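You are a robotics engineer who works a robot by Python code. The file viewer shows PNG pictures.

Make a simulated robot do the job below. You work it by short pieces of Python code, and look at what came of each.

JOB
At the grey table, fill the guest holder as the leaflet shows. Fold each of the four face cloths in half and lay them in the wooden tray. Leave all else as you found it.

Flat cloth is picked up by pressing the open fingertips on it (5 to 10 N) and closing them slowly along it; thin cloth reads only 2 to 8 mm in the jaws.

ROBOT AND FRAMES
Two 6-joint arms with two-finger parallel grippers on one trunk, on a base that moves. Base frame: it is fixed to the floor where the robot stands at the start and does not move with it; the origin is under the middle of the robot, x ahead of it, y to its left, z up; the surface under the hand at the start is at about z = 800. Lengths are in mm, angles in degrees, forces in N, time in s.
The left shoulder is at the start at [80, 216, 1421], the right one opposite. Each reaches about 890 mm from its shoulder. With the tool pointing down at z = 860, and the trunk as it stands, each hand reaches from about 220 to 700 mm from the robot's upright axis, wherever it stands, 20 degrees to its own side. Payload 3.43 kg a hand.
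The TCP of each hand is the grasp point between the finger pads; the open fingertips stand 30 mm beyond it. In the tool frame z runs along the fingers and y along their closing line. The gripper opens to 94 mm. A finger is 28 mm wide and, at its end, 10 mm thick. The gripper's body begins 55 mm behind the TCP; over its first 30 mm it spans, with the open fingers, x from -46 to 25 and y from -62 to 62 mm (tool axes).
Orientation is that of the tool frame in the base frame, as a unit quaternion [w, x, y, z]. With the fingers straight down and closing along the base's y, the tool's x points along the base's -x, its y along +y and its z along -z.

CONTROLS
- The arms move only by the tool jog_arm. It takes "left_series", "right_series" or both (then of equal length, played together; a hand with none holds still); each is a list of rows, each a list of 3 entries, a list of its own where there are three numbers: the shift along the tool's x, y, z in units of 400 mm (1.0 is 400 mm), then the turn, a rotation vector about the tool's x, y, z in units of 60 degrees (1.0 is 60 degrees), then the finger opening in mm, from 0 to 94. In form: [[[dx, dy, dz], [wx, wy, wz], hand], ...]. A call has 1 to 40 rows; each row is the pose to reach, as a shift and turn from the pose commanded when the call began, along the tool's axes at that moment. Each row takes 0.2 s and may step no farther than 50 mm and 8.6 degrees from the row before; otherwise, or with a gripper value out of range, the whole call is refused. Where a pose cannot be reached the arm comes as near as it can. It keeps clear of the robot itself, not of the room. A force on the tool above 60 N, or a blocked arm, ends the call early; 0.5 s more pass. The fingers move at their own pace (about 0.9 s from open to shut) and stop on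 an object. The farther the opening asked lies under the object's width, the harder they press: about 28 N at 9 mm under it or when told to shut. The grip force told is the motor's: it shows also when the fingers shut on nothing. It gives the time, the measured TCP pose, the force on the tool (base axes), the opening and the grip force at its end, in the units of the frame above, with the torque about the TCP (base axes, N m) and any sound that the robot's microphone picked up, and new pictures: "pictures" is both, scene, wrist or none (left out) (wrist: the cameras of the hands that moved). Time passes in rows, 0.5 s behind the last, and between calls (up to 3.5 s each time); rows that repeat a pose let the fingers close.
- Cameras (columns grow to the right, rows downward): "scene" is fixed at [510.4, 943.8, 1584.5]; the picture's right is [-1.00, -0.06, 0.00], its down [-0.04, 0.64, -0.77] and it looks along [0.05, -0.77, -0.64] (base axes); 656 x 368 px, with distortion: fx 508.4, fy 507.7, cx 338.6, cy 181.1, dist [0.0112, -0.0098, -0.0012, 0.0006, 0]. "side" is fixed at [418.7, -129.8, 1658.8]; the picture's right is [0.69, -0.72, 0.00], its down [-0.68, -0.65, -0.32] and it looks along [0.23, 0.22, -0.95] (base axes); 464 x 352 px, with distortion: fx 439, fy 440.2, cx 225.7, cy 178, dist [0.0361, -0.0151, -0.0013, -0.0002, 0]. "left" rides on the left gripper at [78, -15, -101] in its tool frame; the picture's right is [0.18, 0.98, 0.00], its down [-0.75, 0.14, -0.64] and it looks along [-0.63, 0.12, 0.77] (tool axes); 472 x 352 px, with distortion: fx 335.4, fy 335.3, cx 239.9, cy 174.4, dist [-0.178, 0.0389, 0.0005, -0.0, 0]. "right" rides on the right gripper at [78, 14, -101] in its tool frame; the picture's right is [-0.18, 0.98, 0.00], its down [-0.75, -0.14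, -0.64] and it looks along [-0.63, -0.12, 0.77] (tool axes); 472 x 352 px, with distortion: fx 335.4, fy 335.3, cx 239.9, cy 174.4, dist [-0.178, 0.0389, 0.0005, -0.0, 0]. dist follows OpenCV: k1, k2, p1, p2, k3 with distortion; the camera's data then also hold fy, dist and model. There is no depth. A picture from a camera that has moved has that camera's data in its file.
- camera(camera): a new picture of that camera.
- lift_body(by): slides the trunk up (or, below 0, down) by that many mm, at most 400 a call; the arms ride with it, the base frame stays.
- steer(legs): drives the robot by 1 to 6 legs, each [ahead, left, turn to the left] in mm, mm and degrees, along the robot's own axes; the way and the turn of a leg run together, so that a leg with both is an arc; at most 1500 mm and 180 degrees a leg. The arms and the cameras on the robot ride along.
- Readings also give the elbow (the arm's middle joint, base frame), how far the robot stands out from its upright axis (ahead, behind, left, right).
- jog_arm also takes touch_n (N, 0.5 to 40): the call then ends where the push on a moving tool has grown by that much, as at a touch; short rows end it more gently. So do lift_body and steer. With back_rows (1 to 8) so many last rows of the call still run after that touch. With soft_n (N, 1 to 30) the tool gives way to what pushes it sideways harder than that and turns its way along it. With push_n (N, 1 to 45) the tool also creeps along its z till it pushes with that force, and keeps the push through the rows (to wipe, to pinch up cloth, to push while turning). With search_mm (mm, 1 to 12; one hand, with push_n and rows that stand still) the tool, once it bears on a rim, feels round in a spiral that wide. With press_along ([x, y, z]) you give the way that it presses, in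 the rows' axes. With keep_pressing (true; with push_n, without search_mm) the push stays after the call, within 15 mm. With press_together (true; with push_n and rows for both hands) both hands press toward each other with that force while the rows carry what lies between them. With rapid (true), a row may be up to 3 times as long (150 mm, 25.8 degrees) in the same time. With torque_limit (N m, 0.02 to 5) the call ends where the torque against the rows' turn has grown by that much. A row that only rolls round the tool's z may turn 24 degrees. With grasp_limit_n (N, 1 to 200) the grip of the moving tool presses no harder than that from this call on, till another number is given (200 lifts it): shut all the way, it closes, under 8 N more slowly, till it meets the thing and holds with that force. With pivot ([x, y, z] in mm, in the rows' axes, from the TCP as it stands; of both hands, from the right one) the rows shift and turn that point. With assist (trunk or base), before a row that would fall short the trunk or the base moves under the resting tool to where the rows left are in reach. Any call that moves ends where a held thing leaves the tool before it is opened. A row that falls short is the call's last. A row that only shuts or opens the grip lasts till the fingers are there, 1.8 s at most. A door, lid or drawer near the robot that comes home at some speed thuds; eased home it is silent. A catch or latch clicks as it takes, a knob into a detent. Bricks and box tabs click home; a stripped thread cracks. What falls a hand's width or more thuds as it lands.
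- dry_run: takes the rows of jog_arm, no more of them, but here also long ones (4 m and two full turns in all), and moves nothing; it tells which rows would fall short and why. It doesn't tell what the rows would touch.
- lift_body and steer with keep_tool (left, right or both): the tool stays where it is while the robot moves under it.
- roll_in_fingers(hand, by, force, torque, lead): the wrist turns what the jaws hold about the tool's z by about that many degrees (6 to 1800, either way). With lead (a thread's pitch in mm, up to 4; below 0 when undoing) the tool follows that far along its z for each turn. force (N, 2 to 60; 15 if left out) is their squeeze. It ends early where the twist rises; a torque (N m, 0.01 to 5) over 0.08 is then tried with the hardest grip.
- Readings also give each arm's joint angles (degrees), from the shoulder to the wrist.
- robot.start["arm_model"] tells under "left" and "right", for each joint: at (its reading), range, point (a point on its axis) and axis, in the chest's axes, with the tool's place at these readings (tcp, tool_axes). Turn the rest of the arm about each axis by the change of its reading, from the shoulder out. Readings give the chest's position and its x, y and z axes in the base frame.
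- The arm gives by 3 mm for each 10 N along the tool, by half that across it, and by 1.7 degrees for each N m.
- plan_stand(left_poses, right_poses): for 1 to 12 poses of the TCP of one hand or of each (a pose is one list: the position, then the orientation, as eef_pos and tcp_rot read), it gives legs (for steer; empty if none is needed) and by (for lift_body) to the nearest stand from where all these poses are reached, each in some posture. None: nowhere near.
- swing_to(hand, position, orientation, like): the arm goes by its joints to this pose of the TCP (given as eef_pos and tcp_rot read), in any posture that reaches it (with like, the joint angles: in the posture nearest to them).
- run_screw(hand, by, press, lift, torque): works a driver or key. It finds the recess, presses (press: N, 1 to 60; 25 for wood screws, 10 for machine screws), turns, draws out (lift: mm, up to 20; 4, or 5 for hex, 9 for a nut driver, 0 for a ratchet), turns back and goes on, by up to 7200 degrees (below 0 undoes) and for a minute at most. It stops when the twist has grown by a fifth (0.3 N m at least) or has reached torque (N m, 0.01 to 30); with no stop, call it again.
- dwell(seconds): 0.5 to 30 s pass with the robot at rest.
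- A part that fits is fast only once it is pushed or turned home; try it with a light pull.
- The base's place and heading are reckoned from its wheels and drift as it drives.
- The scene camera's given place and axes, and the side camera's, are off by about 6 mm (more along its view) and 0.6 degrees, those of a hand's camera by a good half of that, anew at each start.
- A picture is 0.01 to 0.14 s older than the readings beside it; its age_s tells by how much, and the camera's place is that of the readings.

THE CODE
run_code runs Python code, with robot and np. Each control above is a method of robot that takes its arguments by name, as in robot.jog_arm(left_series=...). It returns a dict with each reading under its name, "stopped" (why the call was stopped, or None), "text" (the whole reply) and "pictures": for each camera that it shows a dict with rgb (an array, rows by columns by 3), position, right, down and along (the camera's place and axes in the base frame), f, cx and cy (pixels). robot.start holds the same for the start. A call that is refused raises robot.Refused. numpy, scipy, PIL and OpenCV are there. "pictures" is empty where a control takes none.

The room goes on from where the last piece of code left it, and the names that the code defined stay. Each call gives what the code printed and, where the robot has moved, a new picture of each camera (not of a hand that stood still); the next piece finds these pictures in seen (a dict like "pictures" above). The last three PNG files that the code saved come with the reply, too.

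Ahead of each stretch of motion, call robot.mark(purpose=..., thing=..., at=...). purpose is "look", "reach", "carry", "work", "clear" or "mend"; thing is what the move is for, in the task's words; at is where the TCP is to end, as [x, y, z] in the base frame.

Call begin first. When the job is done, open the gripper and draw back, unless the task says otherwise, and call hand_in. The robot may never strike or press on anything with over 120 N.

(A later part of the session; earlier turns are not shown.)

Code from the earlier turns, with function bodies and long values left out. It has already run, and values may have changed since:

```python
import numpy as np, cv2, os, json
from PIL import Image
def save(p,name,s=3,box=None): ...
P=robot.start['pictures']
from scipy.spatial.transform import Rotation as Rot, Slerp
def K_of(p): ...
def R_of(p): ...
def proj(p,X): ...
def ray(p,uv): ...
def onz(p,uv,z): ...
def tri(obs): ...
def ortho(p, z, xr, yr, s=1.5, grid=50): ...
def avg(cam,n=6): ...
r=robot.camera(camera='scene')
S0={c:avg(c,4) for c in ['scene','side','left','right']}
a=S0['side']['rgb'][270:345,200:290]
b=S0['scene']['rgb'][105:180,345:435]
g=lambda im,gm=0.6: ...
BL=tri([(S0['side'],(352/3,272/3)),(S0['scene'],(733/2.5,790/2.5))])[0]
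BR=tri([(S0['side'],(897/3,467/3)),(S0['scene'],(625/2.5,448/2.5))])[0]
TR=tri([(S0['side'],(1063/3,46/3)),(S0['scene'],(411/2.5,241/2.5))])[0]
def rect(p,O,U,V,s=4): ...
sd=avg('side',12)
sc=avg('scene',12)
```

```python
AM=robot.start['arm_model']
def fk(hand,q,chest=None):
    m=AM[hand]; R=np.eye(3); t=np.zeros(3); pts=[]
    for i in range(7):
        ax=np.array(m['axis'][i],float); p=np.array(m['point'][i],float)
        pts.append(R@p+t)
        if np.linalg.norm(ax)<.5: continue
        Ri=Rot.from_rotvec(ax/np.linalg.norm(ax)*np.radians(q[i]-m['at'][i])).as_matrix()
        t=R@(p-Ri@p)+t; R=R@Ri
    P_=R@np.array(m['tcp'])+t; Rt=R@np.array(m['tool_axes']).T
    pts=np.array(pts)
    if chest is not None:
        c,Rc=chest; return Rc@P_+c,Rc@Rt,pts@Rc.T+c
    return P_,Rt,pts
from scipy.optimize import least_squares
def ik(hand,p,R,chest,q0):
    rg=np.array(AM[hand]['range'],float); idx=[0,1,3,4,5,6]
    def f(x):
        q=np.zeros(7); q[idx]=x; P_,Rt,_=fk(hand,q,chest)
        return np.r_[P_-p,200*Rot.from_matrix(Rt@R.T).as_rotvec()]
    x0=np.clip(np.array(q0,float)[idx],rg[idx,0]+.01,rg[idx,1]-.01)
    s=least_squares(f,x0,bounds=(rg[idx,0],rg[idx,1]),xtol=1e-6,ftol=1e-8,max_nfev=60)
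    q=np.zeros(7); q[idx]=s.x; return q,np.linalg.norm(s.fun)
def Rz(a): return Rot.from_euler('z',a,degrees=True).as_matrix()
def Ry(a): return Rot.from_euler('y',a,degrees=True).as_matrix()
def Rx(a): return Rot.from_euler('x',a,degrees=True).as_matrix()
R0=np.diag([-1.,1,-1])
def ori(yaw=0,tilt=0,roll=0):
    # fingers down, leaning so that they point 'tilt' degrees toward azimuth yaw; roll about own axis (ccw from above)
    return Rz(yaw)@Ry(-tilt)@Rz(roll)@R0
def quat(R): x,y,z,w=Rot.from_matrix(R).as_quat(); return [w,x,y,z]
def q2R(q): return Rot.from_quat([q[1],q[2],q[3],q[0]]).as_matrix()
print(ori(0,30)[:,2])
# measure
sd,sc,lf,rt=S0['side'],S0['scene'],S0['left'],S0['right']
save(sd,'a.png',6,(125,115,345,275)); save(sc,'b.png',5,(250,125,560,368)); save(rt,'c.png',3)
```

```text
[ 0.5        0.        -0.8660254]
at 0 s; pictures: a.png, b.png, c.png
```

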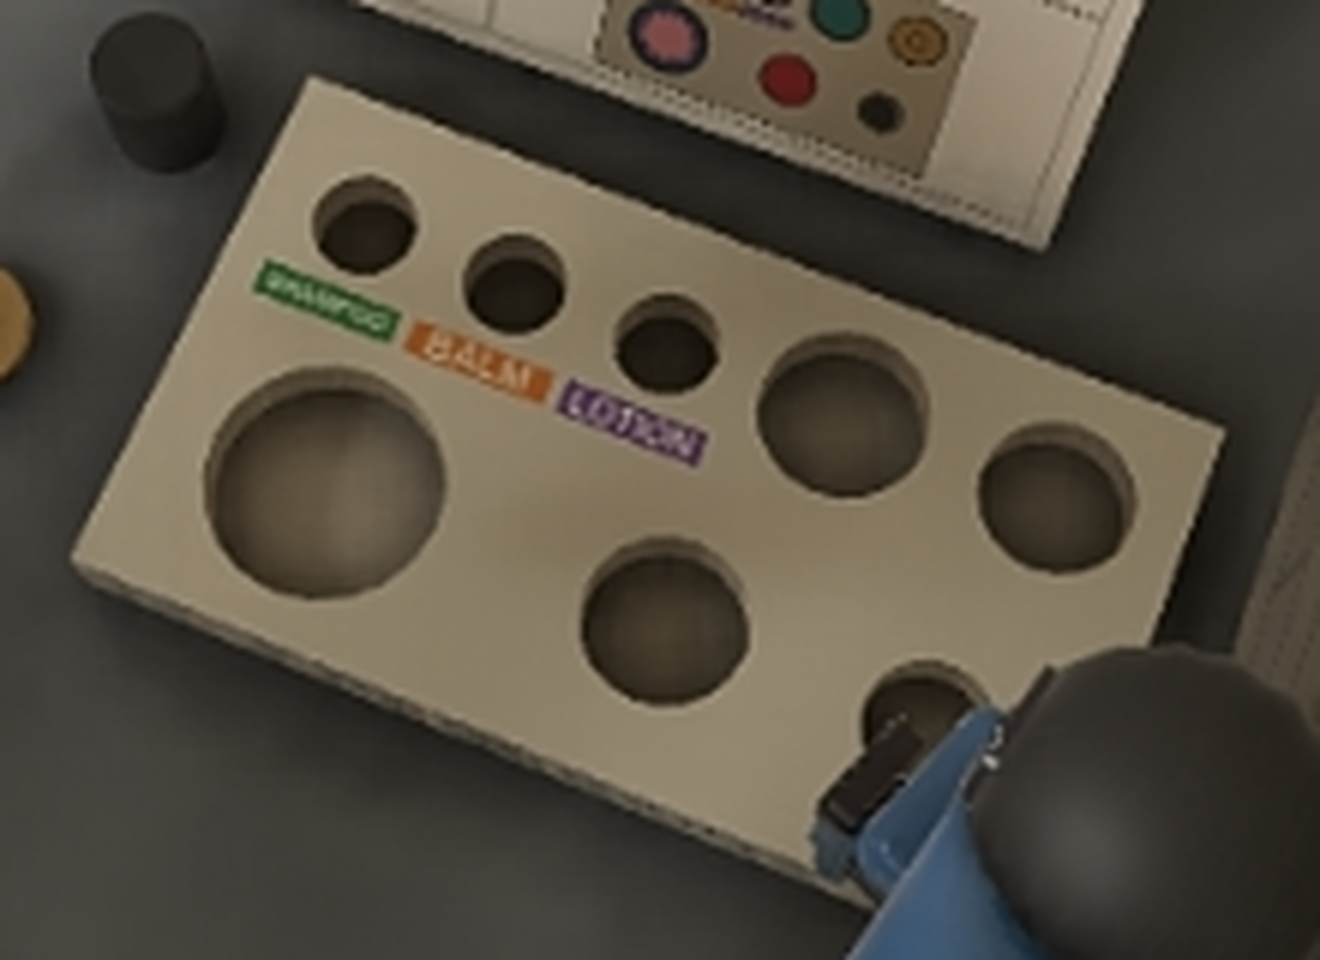

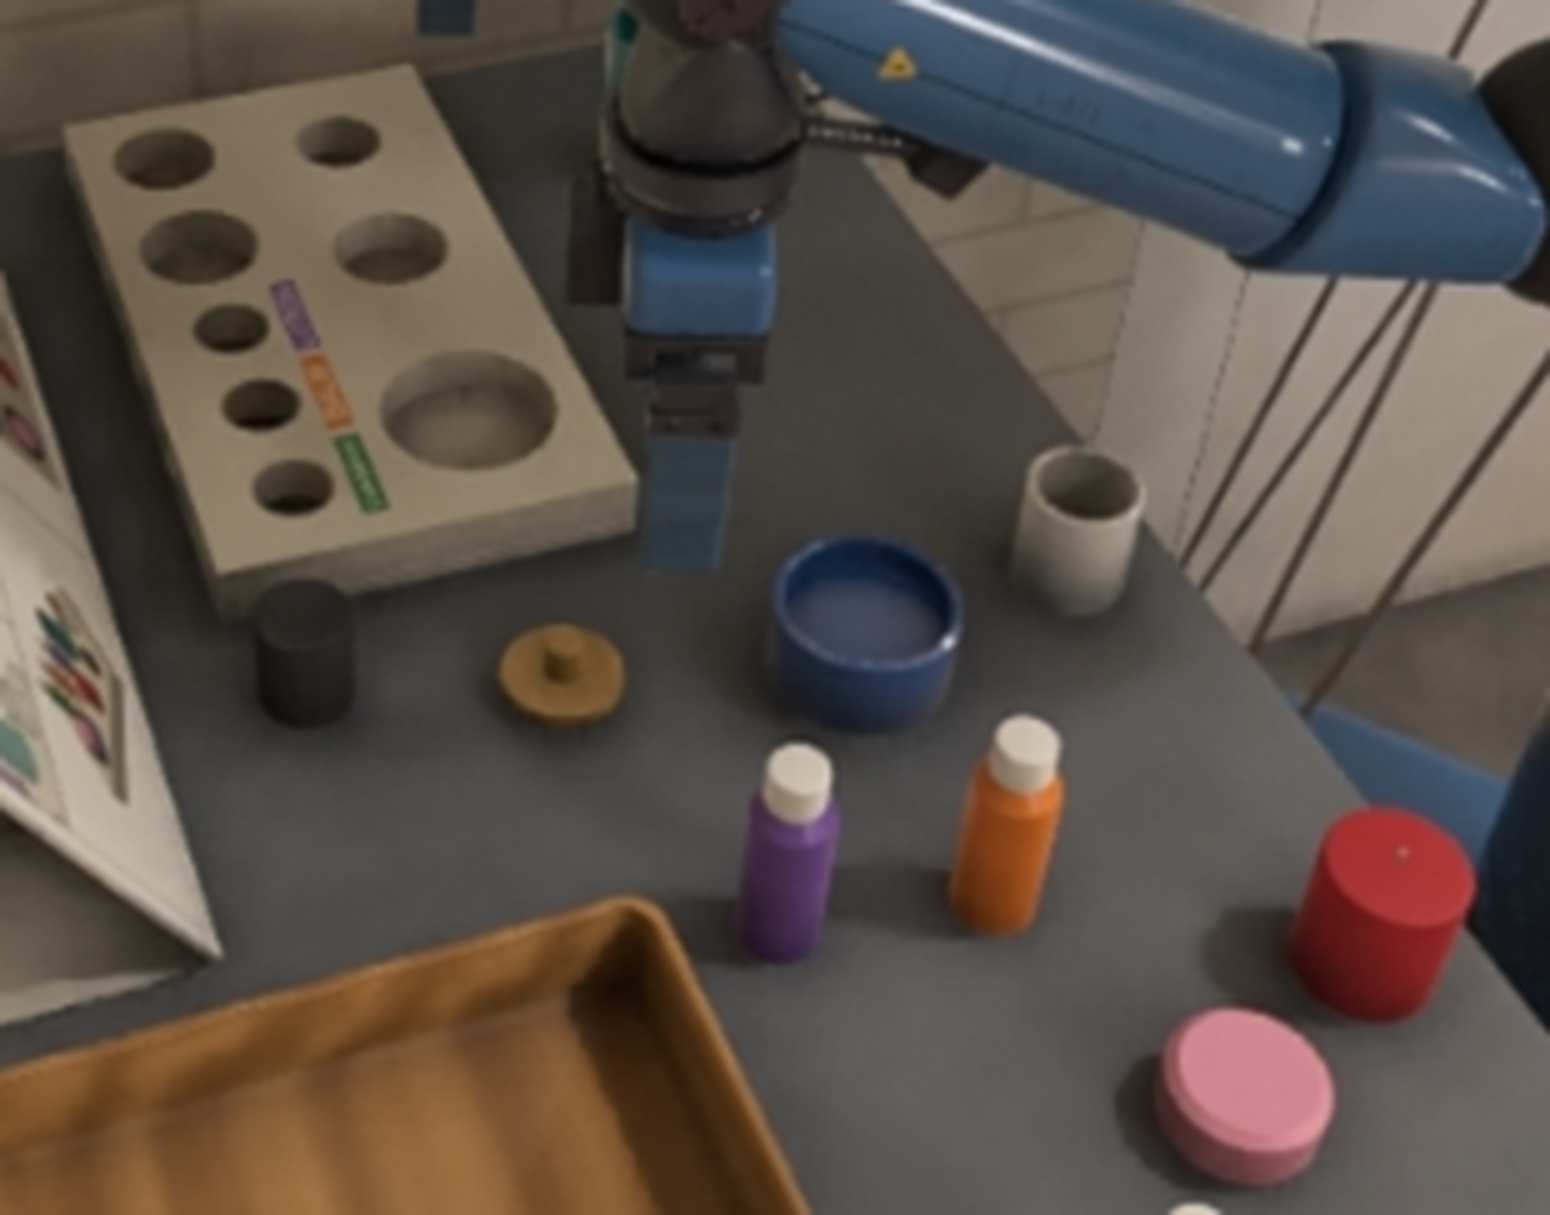

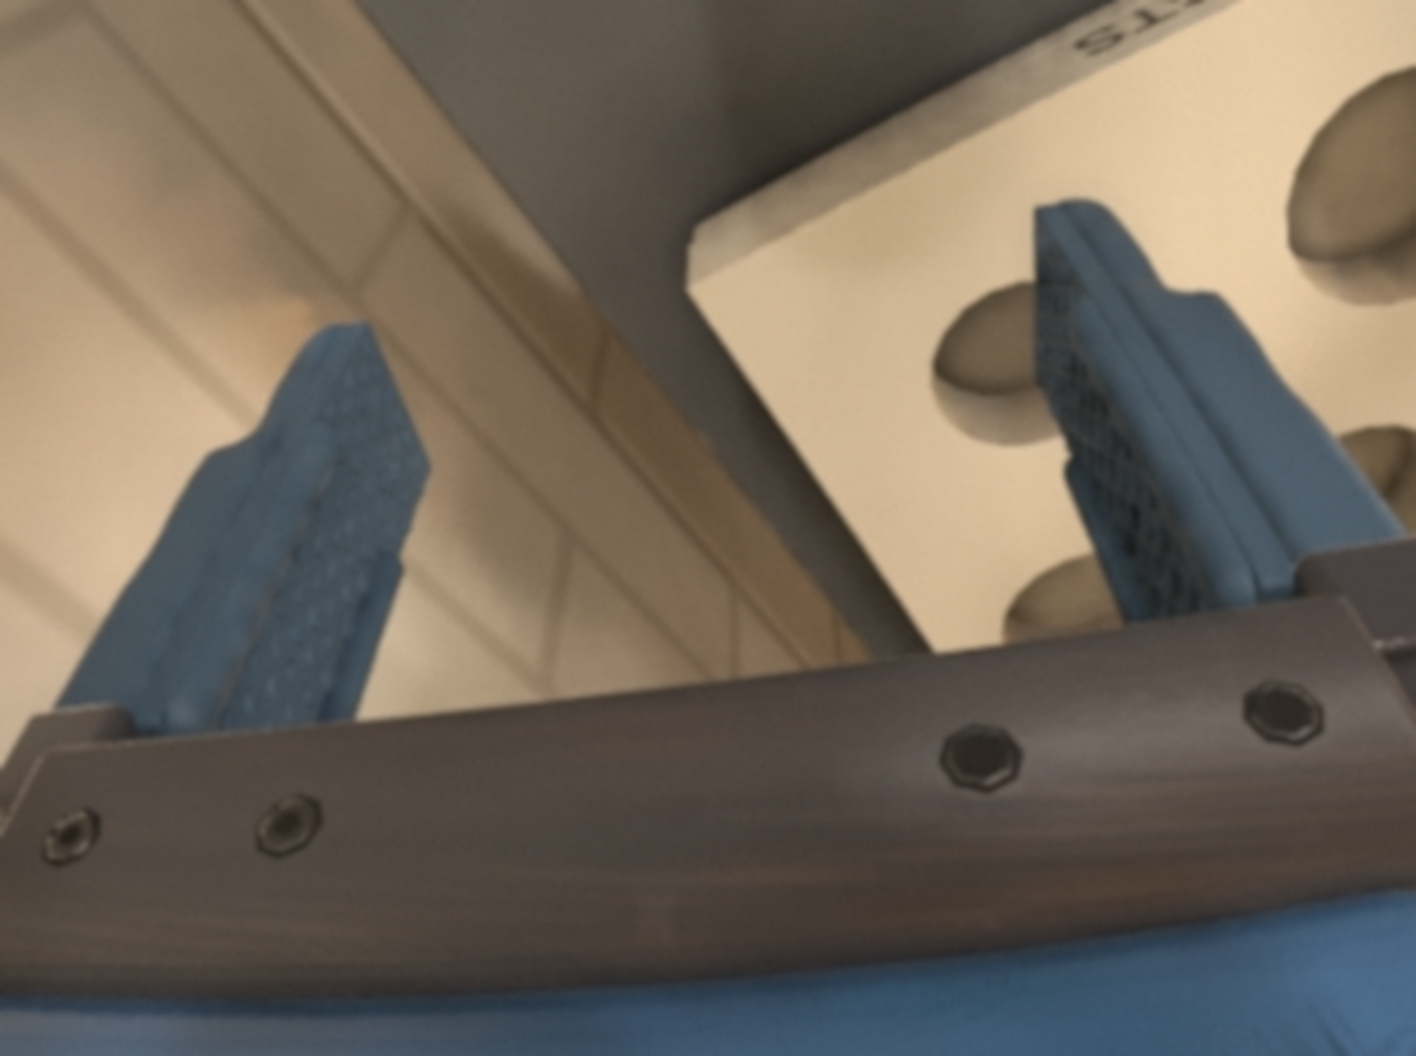

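```python
from scipy.ndimage import map_coordinates, gaussian_filter
def px(U,V,s,box=(0,0)): return np.array([(U+.5)/s-.5+box[0],(V+.5)/s-.5+box[1]])
PAR={}   # name -> value
PRI={}   # name -> (mean, sigma)
for c,(st,sr) in dict(scene=(6,.6),side=(6,.6),left=(3,.35),right=(3,.35)).items():
    for i in range(6):
        PAR[f'{c}{i}']=0.; PRI[f'{c}{i}']=(0,(st*(1.5 if i==2 else 1)) if i<3 else sr)
VIEW={}
def addview(name,cam,p,tool=None,ps=0.5,rs=0.08):
    VIEW[name]=dict(cam=cam,p=p,tool=tool)
    if tool is not None:
        for i in range(6):
            PAR[f'v_{name}{i}']=0.; PRI[f'v_{name}{i}']=(0,ps if i<3 else rs)
def corr(p,cam,par=None,vn=None):
    par=par or PAR; d=np.array([par[f'{cam}{i}'] for i in range(6)])
    if vn and f'v_{vn}0' in par: d=d+np.array([par[f'v_{vn}{i}'] for i in range(6)])
    R=R_of(p); q=dict(p); q['position']=p['position']+d[:3]@R
    R2=Rot.from_rotvec(np.radians(d[3:])).as_matrix()@R
    q['right'],q['down'],q['along']=R2; return q
def V(name,par=None): v=VIEW[name]; return corr(v['p'],v['cam'],par,name)
def val(par,x): return par[x] if isinstance(x,str) else x
OBS={}  # key -> dict(kind, view, geo, uv, sig)
def norm_pts(p,uv): return cv2.undistortPointsIter(np.array(uv,float).reshape(-1,1,2),K_of(p),np.array(p['dist'],float),None,None,(3,100,1e-9)).reshape(-1,2)
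def addobs(key,kind,view,geo,uv,sig=0.5):
    uv=np.atleast_2d(uv); n=norm_pts(VIEW[view]['p'],uv)
    OBS[key]=dict(kind=kind,view=view,geo=geo,uv=uv,n=np.c_[n,np.ones(len(n))],sig=sig)
def res_one(o,par,cams):
    p=cams[o['view']]; R=np.array([p['right'],p['down'],p['along']]); g=o['geo']
    g=g(par) if callable(g) else [val(par,x) for x in g]
    if o['kind']=='pt':
        c=R@(np.array(g)-p['position']); return (c[:2]/c[2]-o['n'][0,:2])*p['f']
    if o['kind']=='tool':
        tp,tR=VIEW[o['view']]['tool']; q=corr(VIEW[o['view']]['p'],VIEW[o['view']]['cam'],par); R=np.array([q['right'],q['down'],q['along']])
        c=R@(tp+tR@np.array(g)-q['position']); return (c[:2]/c[2]-o['n'][0,:2])*p['f']
    d=o['n']@R
    if o['kind']=='circ':
        x,y,z,r=g; t=(z-p['position'][2])/d[:,2]; X=p['position']+d*t[:,None]
        e=X[:,:2]-[x,y]; L=np.linalg.norm(e,axis=1); nrm=e/L[:,None]
        # gradient of radial distance wrt image coords
        J=[t*((R[k,:2]-d[:,:2]*(R[k,2]/d[:,2])[:,None])*nrm).sum(1) for k in (0,1)]
        return (L-r)/np.hypot(*J)*p['f']
    if o['kind']=='sil':
        x,y,r=g; e=np.array([x,y])-p['position'][:2]; h=np.linalg.norm(d[:,:2],axis=1)
        dist=np.abs(d[:,0]*e[1]-d[:,1]*e[0])/h; t=(d[:,:2]@e)/h**2
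        return (dist-r)/t*p['f']
    if o['kind']=='line':
        A,B=np.array(g[:3]),np.array(g[3:]); nn=R@np.cross(A-p['position'],B-p['position'])
        return o['n']@nn/np.hypot(nn[0],nn[1])*p['f']
def solve(free=None,show=False,keys=None):
    names=free or list(PAR); keys=keys or list(OBS); vs=set(OBS[k]['view'] for k in keys)
    def f(x):
        par=dict(PAR); par.update(zip(names,x)); cams={v:V(v,par) for v in vs}
        out=[]
        for k in keys:
            o=OBS[k]; r=res_one(o,par,cams); r=r/o['sig']; r=np.sign(r)*np.sqrt(2*(np.sqrt(1+r*r)-1))
            out.append(r/np.sqrt(max(1,len(r)/6)))
        out.append([(par[n]-PRI[n][0])/PRI[n][1] for n in names if n in PRI])
        return np.concatenate(out)
    s=least_squares(f,[PAR[n] for n in names],max_nfev=25,method='lm' if len(f(np.array([PAR[n] for n in names])))>len(names) else 'trf',x_scale='jac') if False else least_squares(f,[PAR[n] for n in names],max_nfev=20,x_scale='jac')
    PAR.update(zip(names,s.x)); global SD
    SD=dict(zip(names,np.sqrt(np.diag(np.linalg.pinv(s.jac.T@s.jac)))))
    if show:
        cams={v:V(v) for v in vs}
        print({k:round(float(np.sqrt(np.mean(res_one(OBS[k],PAR,cams)**2))),2) for k in keys})
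def new(name,v,sig=50): PAR[name]=float(v); PRI[name]=(float(v),sig)
def rep(*pre):
    for p_ in pre: print(p_,{k[len(p_):]:(round(v,1),round(SD.get(k,0),1)) for k,v in PAR.items() if k.startswith(p_)})
st=robot.start
toolof=lambda r,h:(np.array(r[h+'_eef_pos']),q2R(r[h+'_tcp_rot']))
def tool_from_cam(p,h):
    # tool pose that goes with the told camera pose (more digits than the told quaternion)
    Rc,tc=CAMT[h]; R=R_of(p).T@Rc; return p['position']-R@tc,R
CAMT={}
for h in ('left','right'):
    tp=np.array(st[h+'_eef_pos']); tR=np.array(st['chest axes']).T@np.array(AM[h]['tool_axes']).T; p=S0[h]
    CAMT[h]=(R_of(p)@tR,tR.T@(p['position']-tp)); print(CAMT[h])
addview('sc0','scene',sc); addview('sd0','side',sd); addview('l0','left',lf,tool_from_cam(lf,'left')); addview('r0','right',rt,tool_from_cam(rt,'right'))
new('f.w',12,2); new('f.z',30,1); new('f.y',47,.3)
for v,pts in (('l0',[(394,247,1,-1),(395,395,-1,-1),(1043,357,1,1),(983,497,-1,1)]),('r0',[(368,322,1,-1),(430,463,-1,-1),(1035,207,1,1),(1035,385,-1,1)])):
    for U,W,a,b in pts: addobs(f'fin{v}{a}{b}','tool',v,(lambda par,a=a,b=b:[a*par['f.w'],b*par['f.y'],par['f.z']]),px(U,W,3),1.0)
# holder frame
new('H.x',600);new('H.y',30);new('H.a',19.5,5);new('H.z',830);new('H.L',170);new('H.W',93);new('T.z',800,5)
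def Hp(par,u,v):
    a=np.radians(par['H.a']); return [par['H.x']+u*np.cos(a)-v*np.sin(a),par['H.y']+u*np.sin(a)+v*np.cos(a)]
hc=lambda a,b,z='H.z':(lambda par:Hp(par,a*par['H.W'],b*par['H.L'])+[par[z]])
B1=(125,115);B2=(250,125)
for k,v,g_,uv in [('a','sd0',hc(1,1),px(311,74,6,B1)),('b','sd0',hc(1,-1),px(1227,431,6,B1)),('c','sd0',hc(-1,1),px(70,555,6,B1)),
  ('d','sc0',hc(1,1),px(219,575,5,B2)),('e','sc0',hc(1,-1),px(62,128,5,B2)),('f','sc0',hc(-1,1),px(638,476,5,B2)),('g','sc0',hc(-1,-1),px(412,65,5,B2)),
  ('h','l0',hc(1,1),px(558,694,3)),('i','l0',hc(-1,1),px(340,155,3)),('j','r0',hc(-1,-1),px(686,289,3)),
  ('k','l0',hc(-1,1,'T.z'),px(377,115,3)),('l','r0',hc(-1,-1,'T.z'),px(697,224,3)),('m','sc0',hc(-1,1,'T.z'),px(635,530,5,B2))]:
    addobs('hc'+k,'pt',v,g_,uv,0.7 if k<'k' else 1.5)
solve(show=True); rep('H.','T.','f.','scene','side','left','right')
```

```text
(array([[ 1.83186269e-01,  9.83080316e-01, -1.03475633e-05],
       [-7.53911326e-01,  1.40477118e-01, -6.41785617e-01],
       [-6.30924397e-01,  1.17571812e-01,  7.66885227e-01]]), array([  77.52490862,  -14.00346352, -101.97057446]))
(array([[-1.84922385e-01,  9.82753243e-01, -4.80454832e-05],
       [-7.53725306e-01, -1.41857281e-01, -6.41699146e-01],
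       [-6.30638720e-01, -1.18628097e-01,  7.66958600e-01]]), array([  77.03642779,   14.82548247, -100.52207614]))
{'finl01-1': 0.24, 'finl0-1-1': 2.05, 'finl011': 0.11, 'finl0-11': 0.68, 'finr01-1': 0.12, 'finr0-1-1': 0.58, 'finr011': 0.43, 'finr0-11': 2.65, 'hca': 0.16, 'hcb': 0.14, 'hcc': 0.01, 'hcd': 0.18, 'hce': 0.13, 'hcf': 0.38, 'hcg': 0.18, 'hch': 0.07, 'hci': 0.06, 'hcj': 0.22, 'hck': 0.7, 'hcl': 1.86, 'hcm': 0.04}
H. {'x': (np.float64(610.4), np.float64(1.7)), 'y': (np.float64(27.1), np.float64(0.7)), 'a': (np.float64(20.7), np.float64(0.2)), 'z': (np.float64(829.4), np.float64(2.5)), 'L': (np.float64(165.2), np.float64(0.6)), 'W': (np.float64(92.6), np.float64(0.7))}
T. {'z': (np.float64(798.3), np.float64(3.1))}
f. {'w': (np.float64(13.2), np.float64(0.2)), 'z': (np.float64(29.5), np.float64(0.9)), 'y': (np.float64(47.2), np.float64(0.3))}
scene {'0': (np.float64(2.3), np.float64(5.0)), '1': (np.float64(-1.0), np.float64(4.8)), '2': (np.float64(-1.1), np.float64(6.3)), '3': (np.float64(-0.4), np.float64(0.2)), '4': (np.float64(-0.4), np.float64(0.2)), '5': (np.float64(-0.4), np.float64(0.3))}
side {'0': (np.float64(1.3), np.float64(5.1)), '1': (np.float64(-0.7), np.float64(4.9)), '2': (np.float64(5.9), np.float64(4.4)), '3': (np.float64(-0.1), np.float64(0.3)), '4': (np.float64(-0.2), np.float64(0.3)), '5': (np.float64(-0.1), np.float64(0.3))}
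left {'0': (np.float64(0.8), np.float64(0.9)), '1': (np.float64(-2.1), np.float64(1.0)), '2': (np.float64(3.3), np.float64(1.2)), '3': (np.float64(-0.1), np.float64(0.3)), '4': (np.float64(-0.0), np.float64(0.3)), '5': (np.float64(0.2), np.float64(0.2))}
right {'0': (np.float64(1.7), np.float64(0.9)), '1': (np.float64(2.1), np.float64(1.0)), '2': (np.float64(6.6), np.float64(1.2)), '3': (np.float64(0.2), np.float64(0.3)), '4': (np.float64(-0.1), np.float64(0.3)), '5': (np.float64(0.3), np.float64(0.2))}
at 0 s; pictures: none, as the robot has not moved
```

```python
def rep(*pre):
    for p_ in pre: print(p_,' '.join(f"{k[len(p_):]}={v:.1f}({SD.get(k,0):.1f})" for k,v in PAR.items() if k.startswith(p_)))
PRI['f.z']=(30,3)
def edge_search(view,uv,nrm,w=2.5,minc=4,sign=0):
    vv=VIEW[view]
    if 'sm' not in vv: vv['sm']=gaussian_filter(vv['p']['rgb'].astype(float),(0.6,0.6,0))
    im=vv['sm']; ts=np.arange(-w-.5,w+.51,.25); out=[]
    for a,n in zip(uv,nrm):
        pts=a+ts[:,None]*n
        if pts.min()<1 or pts[:,0].max()>im.shape[1]-2 or pts[:,1].max()>im.shape[0]-2: continue
        pr=np.stack([map_coordinates(im[...,c],[pts[:,1],pts[:,0]],order=1) for c in range(3)],1)
        dd=pr[4:]-pr[:-4]; gr=np.linalg.norm(dd,axis=1)
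        if sign: gr=gr*(np.sign(dd.sum(1))==sign)
        i=gr.argmax()
        if i in (0,len(gr)-1) or gr[i]<minc: continue
        lo,hi=max(0,i-4),min(len(gr),i+5); ww=np.maximum(gr[lo:hi]-0.6*gr[i],0)
        out.append(a+n*(ts[2:-2][lo:hi]@ww/ww.sum()))
    return np.array(out)
def geo(g): return g(PAR) if callable(g) else [val(PAR,x) for x in g]
def circ_pts(g,a): x,y,z,r=g; a=np.radians(a); return np.c_[x+r*np.cos(a),y+r*np.sin(a),np.full(len(a),z)]
SPEC={}
def addcirc(key,view,g,rng=((0,360),),w=2.5,rel=False,sig=.4,minc=4,sign=0):
    SPEC[key]=('circ',view,g,dict(rng=rng,rel=rel,sig=sig,minc=minc,sign=sign))
    p=V(view); G=geo(g); a=np.concatenate([np.arange(r0,r1,10.) for r0,r1 in rng])
    if rel: a=a+np.degrees(np.arctan2(p['position'][1]-G[1],p['position'][0]-G[0]))
    uv=proj(p,circ_pts(G,a)); t=proj(p,circ_pts(G,a+1))-uv; n=np.c_[t[:,1],-t[:,0]]; n/=np.linalg.norm(n,axis=1,keepdims=True)+1e-12
    n*=np.sign(((uv-proj(p,G[:3]))*n).sum(1))[:,None]
    e=edge_search(view,uv,n,w,minc,sign)
    if len(e): addobs(key,'circ',view,g,e,sig)
    else: OBS.pop(key,None)
def sil_pts(p,G,zs,side):
    x,y,r=G; e=p['position'][:2]-[x,y]; a=np.arctan2(e[1],e[0])+side*np.arccos(r/np.linalg.norm(e))
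    return np.c_[np.full(len(zs),x+r*np.cos(a)),np.full(len(zs),y+r*np.sin(a)),zs]
def addsil(key,view,g,zr,side,w=2.5,sig=.4,minc=4):
    SPEC[key]=('sil',view,g,dict(zr=zr,side=side,sig=sig,minc=minc))
    p=V(view); X=sil_pts(p,geo(g),np.linspace(zr[0],zr[1],10),side); uv=proj(p,X); t=proj(p,X+[0,0,1])-uv
    n=np.c_[t[:,1],-t[:,0]]; n/=np.linalg.norm(n,axis=1,keepdims=True)+1e-12
    e=edge_search(view,uv,n,w,minc)
    if len(e): addobs(key,'sil',view,g,e,sig)
    else: OBS.pop(key,None)
def addline(key,view,g,tr=(0.05,0.95),w=2.5,sig=.4,minc=4):
    SPEC[key]=('line',view,g,dict(tr=tr,sig=sig,minc=minc))
    p=V(view); G=np.array(geo(g)); X=G[:3]+np.linspace(tr[0],tr[1],16)[:,None]*(G[3:]-G[:3]); uv=proj(p,X); t=proj(p,X+(G[3:]-G[:3])*.001)-uv
    n=np.c_[t[:,1],-t[:,0]]; n/=np.linalg.norm(n,axis=1,keepdims=True)+1e-12
    e=edge_search(view,uv,n,w,minc)
    if len(e): addobs(key,'line',view,g,e,sig)
    else: OBS.pop(key,None)
def refresh(w=1.5,views=None):
    for k,(kind,view,g,kw) in list(SPEC.items()):
        if views and view not in views: continue
        dict(circ=addcirc,sil=addsil,line=addline)[kind](k,view,g,w=w,**kw)
def draw(view,name,s=3,box=None,extra=(),gm=1,ret=False):
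    p=V(view); im=p['rgb']; box=box or (0,0,im.shape[1],im.shape[0]); im=im[box[1]:box[3],box[0]:box[2]]
    im=np.array(Image.fromarray(g(im,gm)).resize((int(im.shape[1]*s),int(im.shape[0]*s)),Image.LANCZOS))
    T=lambda uv:((uv-box[:2]+.5)*s-.5)
    def poly(X,c):
        uv=proj(p,X)
        if uv.min()>-5000: cv2.polylines(im,[np.round(T(uv)*8).astype(np.int32)],False,c,1,cv2.LINE_AA,3)
    for k,o in OBS.items():
        if o['view']!=view: continue
        if o['kind']=='circ': poly(circ_pts(geo(o['geo']),np.arange(0,361,5.)),(0,255,0))
        if o['kind']=='sil' and k in SPEC: poly(sil_pts(p,geo(o['geo']),np.linspace(*SPEC[k][3]['zr'],5),SPEC[k][3]['side']),(0,255,0))
        for u in T(o['uv']): cv2.circle(im,(int(round(u[0])),int(round(u[1]))),1,(255,0,0),-1)
    for G in extra: poly(circ_pts(G,np.arange(0,361,5.)) if np.ndim(G)==1 else G,(0,255,255))
    if ret: return im
    Image.fromarray(im).save(name)
holes=dict(hg=(365,224,17),ho=(515,284,17),hp=(667,344,17),ht=(843,414,28),hj=(1057,498,26),hd=(324,482,39),hr=(665,620,27.5),hb=(927,727,21.5))
a=np.radians(PAR['H.a'])
for k,(U,W,r) in holes.items():
    X=onz(V('sd0'),px(U,W,6,B1),PAR['H.z']); d=X[:2]-[PAR['H.x'],PAR['H.y']]
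    new(k+'.u',d@[np.cos(a),np.sin(a)]); new(k+'.v',d@[-np.sin(a),np.cos(a)]); new(k+'.r',r)
HG=lambda k:(lambda par:Hp(par,par[k+'.u'],par[k+'.v'])+[par['H.z'],par[k+'.r']])
for k in holes:
    addcirc(k+'sd0','sd0',HG(k),rng=((0,360),) if k!='hb' else ((-20,100),),w=2,sign=1); addcirc(k+'sc0','sc0',HG(k),w=2,sign=1)
addcirc('hgl0','l0',HG('hg'),w=4,sign=1); addcirc('hdl0','l0',HG('hd'),rng=((170,290),),w=4,sign=1)
addcirc('hbr0','r0',HG('hb'),rng=((180,360),),w=4,sign=1); addcirc('hrr0','r0',HG('hr'),rng=((200,360),),w=4,sign=1); addcirc('hjr0','r0',HG('hj'),rng=((170,240),),w=4,sign=1)
solve(); refresh(); solve(show=True); rep('H.','T.','f.','scene','side','left','right',*[k+'.' for k in holes])
draw('sd0','a.png',5,(125,115,345,275)); draw('l0','b.png'); draw('r0','c.png')
```

```text
{'finl01-1': 0.1, 'finl0-1-1': 2.34, 'finl011': 0.13, 'finl0-11': 0.65, 'finr01-1': 0.15, 'finr0-1-1': 0.63, 'finr011': 0.42, 'finr0-11': 2.58, 'hca': 0.27, 'hcb': 0.21, 'hcc': 0.21, 'hcd': 0.34, 'hce': 0.34, 'hcf': 0.53, 'hcg': 0.32, 'hch': 0.19, 'hci': 0.13, 'hcj': 0.25, 'hck': 0.67, 'hcl': 1.8, 'hcm': 0.36, 'hgsd0': 0.16, 'hgsc0': 0.19, 'hosd0': 0.21, 'hosc0': 0.13, 'hpsd0': 0.23, 'hpsc0': 0.11, 'htsd0': 0.18, 'htsc0': 0.14, 'hjsd0': 0.16, 'hjsc0': 0.14, 'hdsd0': 0.22, 'hdsc0': 0.16, 'hrsd0': 0.27, 'hrsc0': 0.17, 'hbsd0': 0.12, 'hbsc0': 0.19, 'hgl0': 0.13, 'hdl0': 0.29, 'hbr0': 0.14, 'hrr0': 0.23, 'hjr0': 0.11}
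H. x=610.0(1.1) y=27.3(0.6) a=20.7(0.1) z=830.8(2.1) L=165.4(0.5) W=92.4(0.5)
T. z=799.4(2.7)
f. w=13.2(0.2) z=28.3(1.8) y=47.1(0.3)
scene 0=1.5(4.2) 1=-2.0(3.9) 2=-3.3(4.9) 3=-0.4(0.2) 4=-0.5(0.2) 5=-0.1(0.2)
side 0=1.9(4.7) 1=-2.0(4.7) 2=4.5(3.1) 3=-0.0(0.3) 4=-0.2(0.3) 5=-0.3(0.2)
left 0=0.4(0.8) 1=-1.3(1.3) 2=2.6(1.6) 3=-0.1(0.2) 4=-0.1(0.3) 5=0.1(0.2)
right 0=1.7(0.9) 1=2.9(1.3) 2=5.8(1.6) 3=0.2(0.3) 4=-0.1(0.3) 5=0.3(0.2)
hg. u=49.6(0.5) v=125.5(0.6) r=17.6(0.2)
ho. u=49.6(0.6) v=70.3(0.6) r=17.4(0.3)
hp. u=49.5(0.6) v=15.1(0.6) r=17.4(0.3)
ht. u=49.5(0.6) v=-48.0(0.6) r=28.4(0.3)
hj. u=49.6(0.6) v=-122.2(0.7) r=25.5(0.3)
hd. u=-37.5(0.5) v=100.3(0.6) r=39.5(0.3)
hr. u=-37.6(0.5) v=-20.1(0.5) r=27.5(0.2)
hb. u=-37.4(0.5) v=-110.3(0.5) r=21.5(0.2)
at 0 s; pictures: a.png, b.png, c.png
```

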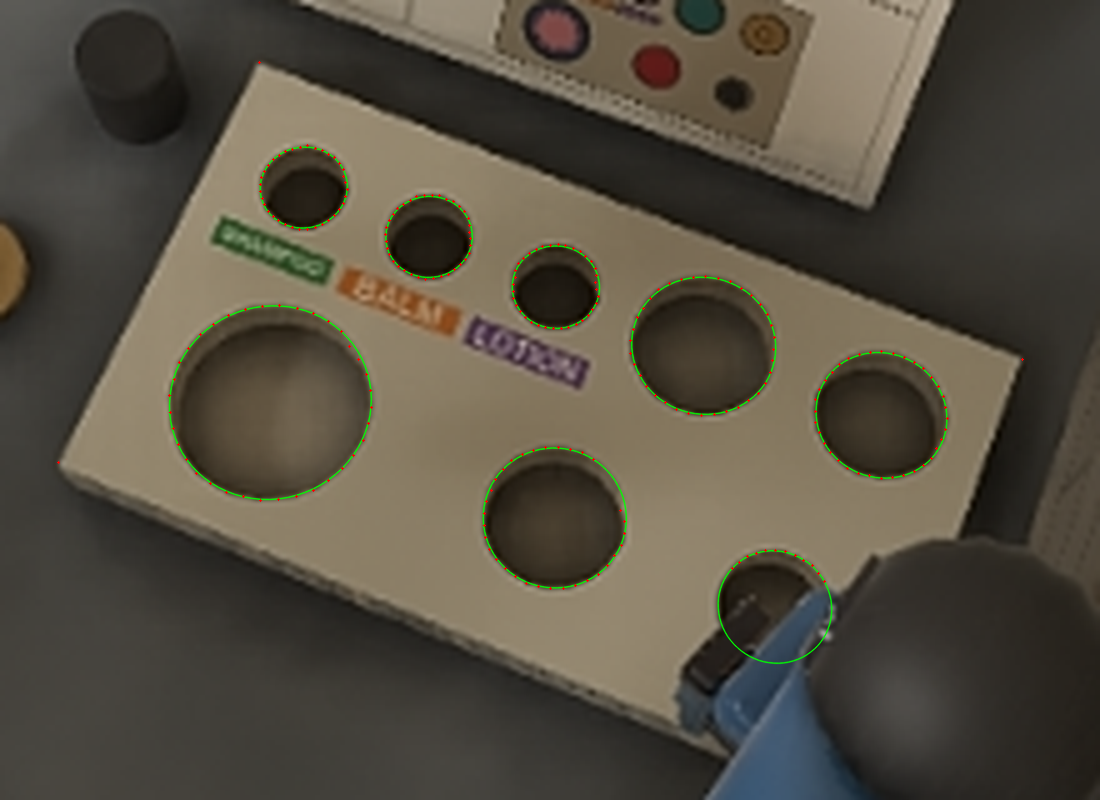

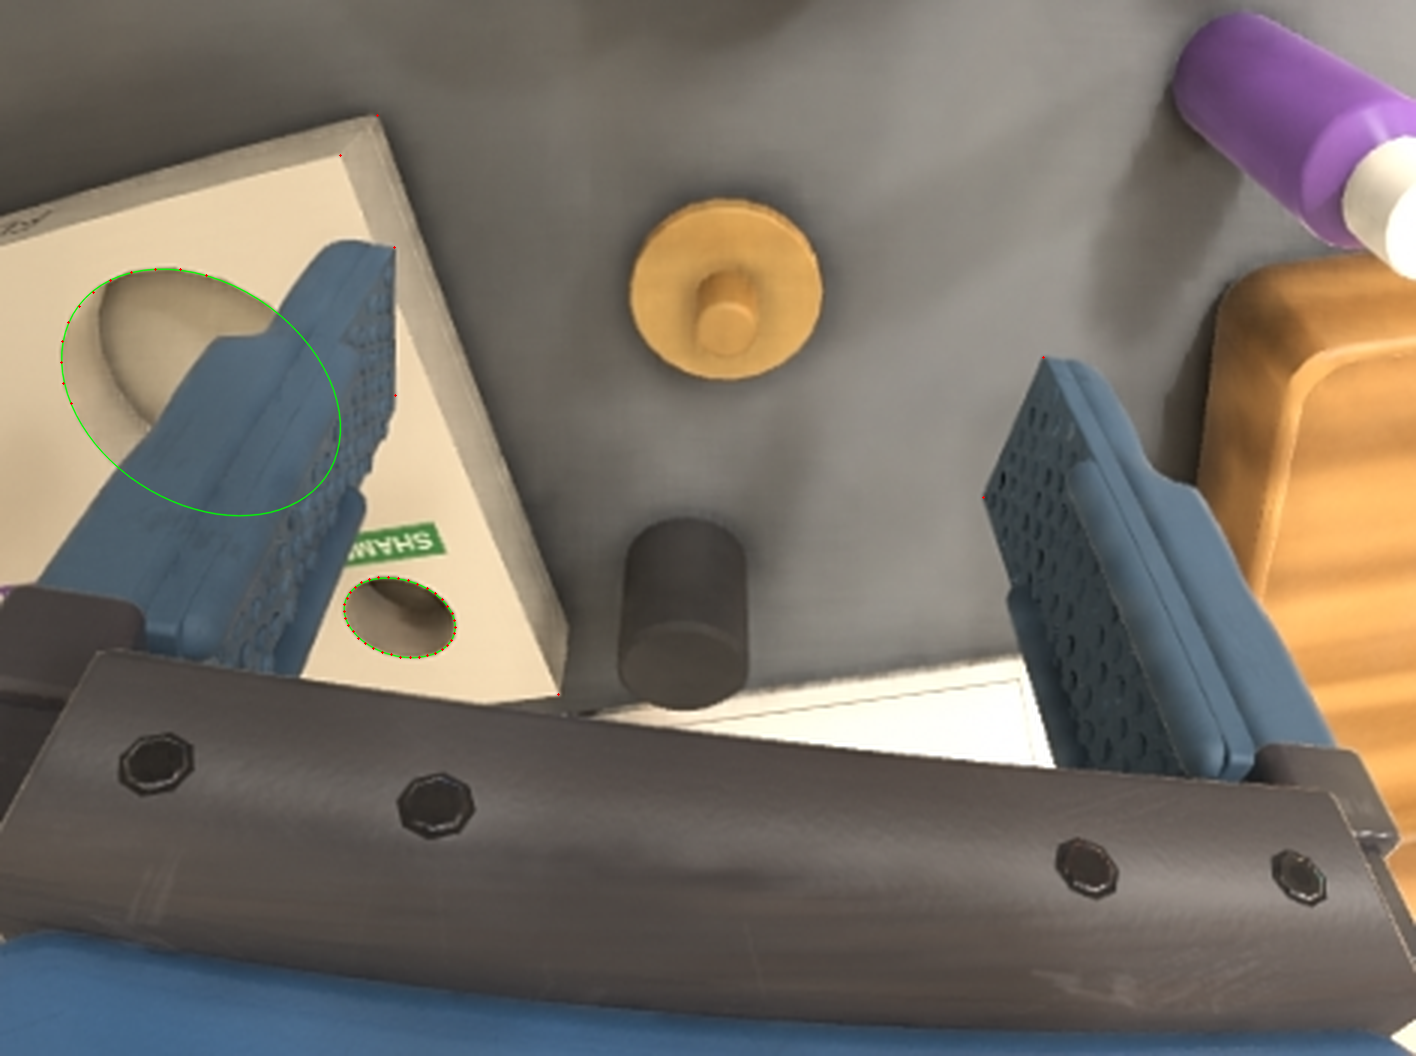

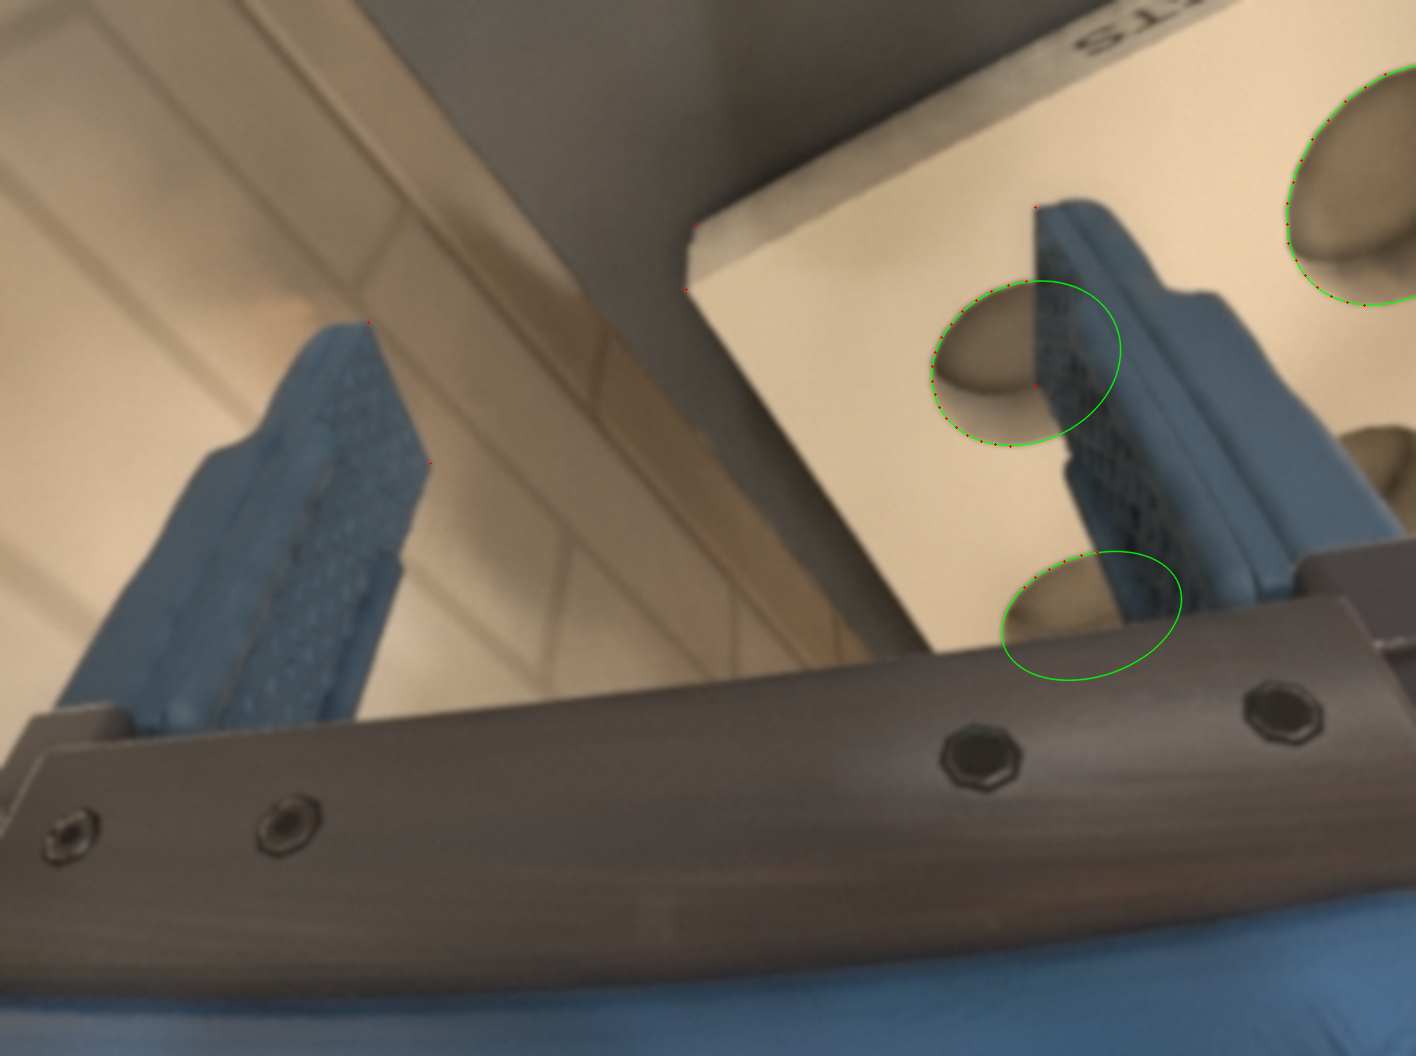

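```python
new('T.z',800,1.5)
for k in ['finl0-1-1','finr0-11','hcl']: OBS.pop(k,None)
new('B.r',15,3); new('B.cr',11,3); new('B.z',885,10); new('B.cz',870,10)
def item(k,topuv,z,r,view='sc0'):
    X=onz(V(view),topuv,z); new(k+'.x',X[0]); new(k+'.y',X[1]); new(k+'.z',z); new(k+'.r',r); return X
def guess(topuv,botuv,r,view='sc0'):
    # botuv = nearest point of the foot
    p=V(view); B=onz(p,botuv,800); e=B[:2]-p['position'][:2]; c=B[:2]+r*e/np.linalg.norm(e)
    d=ray(p,topuv)[0]; t=((c-p['position'][:2])@d[:2])/(d[:2]@d[:2]); return (p['position']+t*d)
G={}
for k,top,bot,r in [('pu',(799,768),(778,963),15),('or',(1027,739),(993,933),15),('ca',(1397,867),(1368,1020),25),('so',(1248,1075),(1250,1183),28),('ja',(1086,484),(1078,617),23),('di',(870,604),(862,731),37),('bl',(305,615),(306,725),19)]:
    G[k]=guess(px(*top,5,B2),px(*bot,5,B2),r); print(k,G[k].round(1))
    for a,v in zip('xyzr',list(G[k])+[r]): new(k+'.'+a,v)
for k in ('pu','or'):
    for a in 'zr': PAR.pop(k+'.'+a); PRI.pop(k+'.'+a)
PAR['B.z']=(G['pu'][2]+G['or'][2])/2
C=lambda k,z=None,r=None:[k+'.x',k+'.y',z or k+'.z',r or k+'.r']
Sg=lambda k,r=None:[k+'.x',k+'.y',r or k+'.r']
near=((-70,71),); far=((110,251),)
for k in ('pu','or'):
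    addcirc(k+'top_sc0','sc0',C(k,'B.z','B.cr'),rng=((90,271),),rel=True,w=2); addcirc(k+'bot_sc0','sc0',C(k,'T.z','B.r'),rng=near,rel=True,sig=1)
    for s_ in (1,-1): addsil(f'{k}sil{s_}sc0','sc0',Sg(k,'B.r'),(808,855),s_)
for k in ('ca','so','ja','di','bl'):
    addcirc(k+'top_sc0','sc0',C(k),rng=far,rel=True,w=2); addcirc(k+'bot_sc0','sc0',C(k,'T.z'),rng=near,rel=True,sig=1.2,w=2)
    for s_ in (1,-1): addsil(f'{k}sil{s_}sc0','sc0',Sg(k),(806,PAR[k+'.z']-6),s_)
solve([k for k in PAR if k.split('.')[0] in ('pu','or','ca','so','ja','di','bl','B')])
for k in ('ja','di','bl'):
    addcirc(k+'top_sd0','sd0',C(k),rng=far,rel=True,w=2.5)
    for s_ in (1,-1): addsil(f'{k}sil{s_}sd0','sd0',Sg(k),(806,PAR[k+'.z']-6),s_,w=2)
addcirc('bltop_l0','l0',C('bl'),rng=far,rel=True,w=4); addcirc('blbot_l0','l0',C('bl','T.z'),rng=near,rel=True,w=4,sig=1)
for s_ in (1,-1):
    addsil(f'blsil{s_}l0','l0',Sg('bl'),(806,845),s_,w=4); addsil(f'pusil{s_}l0','l0',Sg('pu','B.r'),(806,850),s_,w=5)
X,e=tri([(V('l0'),px(727,292,3)),(V('sc0'),px(562,671,5,B2))]); print('lid',X,e)
K_,e=tri([(V('l0'),px(726,328,3)),(V('sc0'),px(564,643,5,B2))]); print('knob',K_,e)
for a,v in zip('xyzr',list(X)+[25]): new('li.'+a,v)
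new('li.kz',K_[2]); new('li.kr',7)
addcirc('litop_l0','l0',C('li'),rng=((90,271),),rel=True,w=4);addcirc('litop_sc0','sc0',C('li'),rng=((90,150),(210,271)),rel=True,w=2); addcirc('litop_sd0','sd0',C('li'),rng=((-60,90),),w=2)
addcirc('liknob_l0','l0',C('li','li.kz','li.kr'),w=2,minc=2); addobs('liknob_sc0','pt','sc0',['li.x','li.y','li.kz'],px(564,643,5,B2),1)
solve(); refresh(); solve(); rep('H.','T.','f.','scene','side','left','right','B.','pu.','or.','ca.','so.','ja.','di.','bl.','li.')
draw('sc0','a.png',5,(250,125,560,368)); draw('l0','b.png'); draw('sd0','c.png',5,(0,100,200,300))
```

```text
pu [412.7 357.1 892.2]
or [331.1 339.1 891.9]
ca [197.6 358.7 854.4]
so [254.9 422.8 818.1]
ja [279.8 166.1 854. ]
di [371.2 221.4 834.8]
bl [598.2 248.8 844.1]
lid [494.4 243.5 811. ] [[-0.5, 0.7], [0.3, 0.2]]
knob [494.7 243.7 828.5] [[0.1, -0.1], [-0.0, -0.0]]
H. x=610.1(1.0) y=27.4(0.6) a=20.7(0.1) z=830.5(1.3) L=165.6(0.5) W=92.4(0.5)
T. z=799.8(1.3)
f. w=13.2(0.3) z=28.3(1.5) y=47.1(0.3)
scene 0=0.6(2.9) 1=-2.1(2.6) 2=-4.0(3.5) 3=-0.4(0.1) 4=-0.5(0.1) 5=-0.2(0.2)
side 0=4.9(4.1) 1=-0.6(3.9) 2=4.3(2.6) 3=-0.1(0.3) 4=0.0(0.3) 5=-0.3(0.2)
left 0=0.0(0.6) 1=-1.4(1.1) 2=2.7(1.2) 3=-0.1(0.2) 4=-0.2(0.2) 5=0.0(0.2)
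right 0=1.6(0.9) 1=3.1(1.1) 2=5.9(1.2) 3=0.1(0.3) 4=-0.1(0.3) 5=0.2(0.2)
B. r=16.0(0.1) cr=10.9(0.5) z=891.6(1.6) cz=870.0(10.0)
pu. x=412.3(1.0) y=357.2(1.3)
or. x=330.9(1.0) y=340.0(1.4)
ca. x=198.9(1.5) y=361.5(2.1) z=858.0(2.2) r=25.6(0.3)
so. x=256.1(1.4) y=426.9(2.0) z=821.5(2.3) r=27.4(0.2)
ja. x=279.9(0.9) y=167.3(1.1) z=853.8(1.6) r=23.6(0.2)
di. x=373.4(0.9) y=224.2(1.0) z=836.2(1.6) r=35.1(0.3)
bl. x=599.3(1.1) y=250.9(0.8) z=846.4(1.3) r=20.0(0.1)
li. x=494.9(0.9) y=244.0(0.7) z=811.7(1.5) r=24.9(0.3) kz=828.0(1.4) kr=7.2(0.1)
at 0 s; pictures: a.png, b.png, c.png
```

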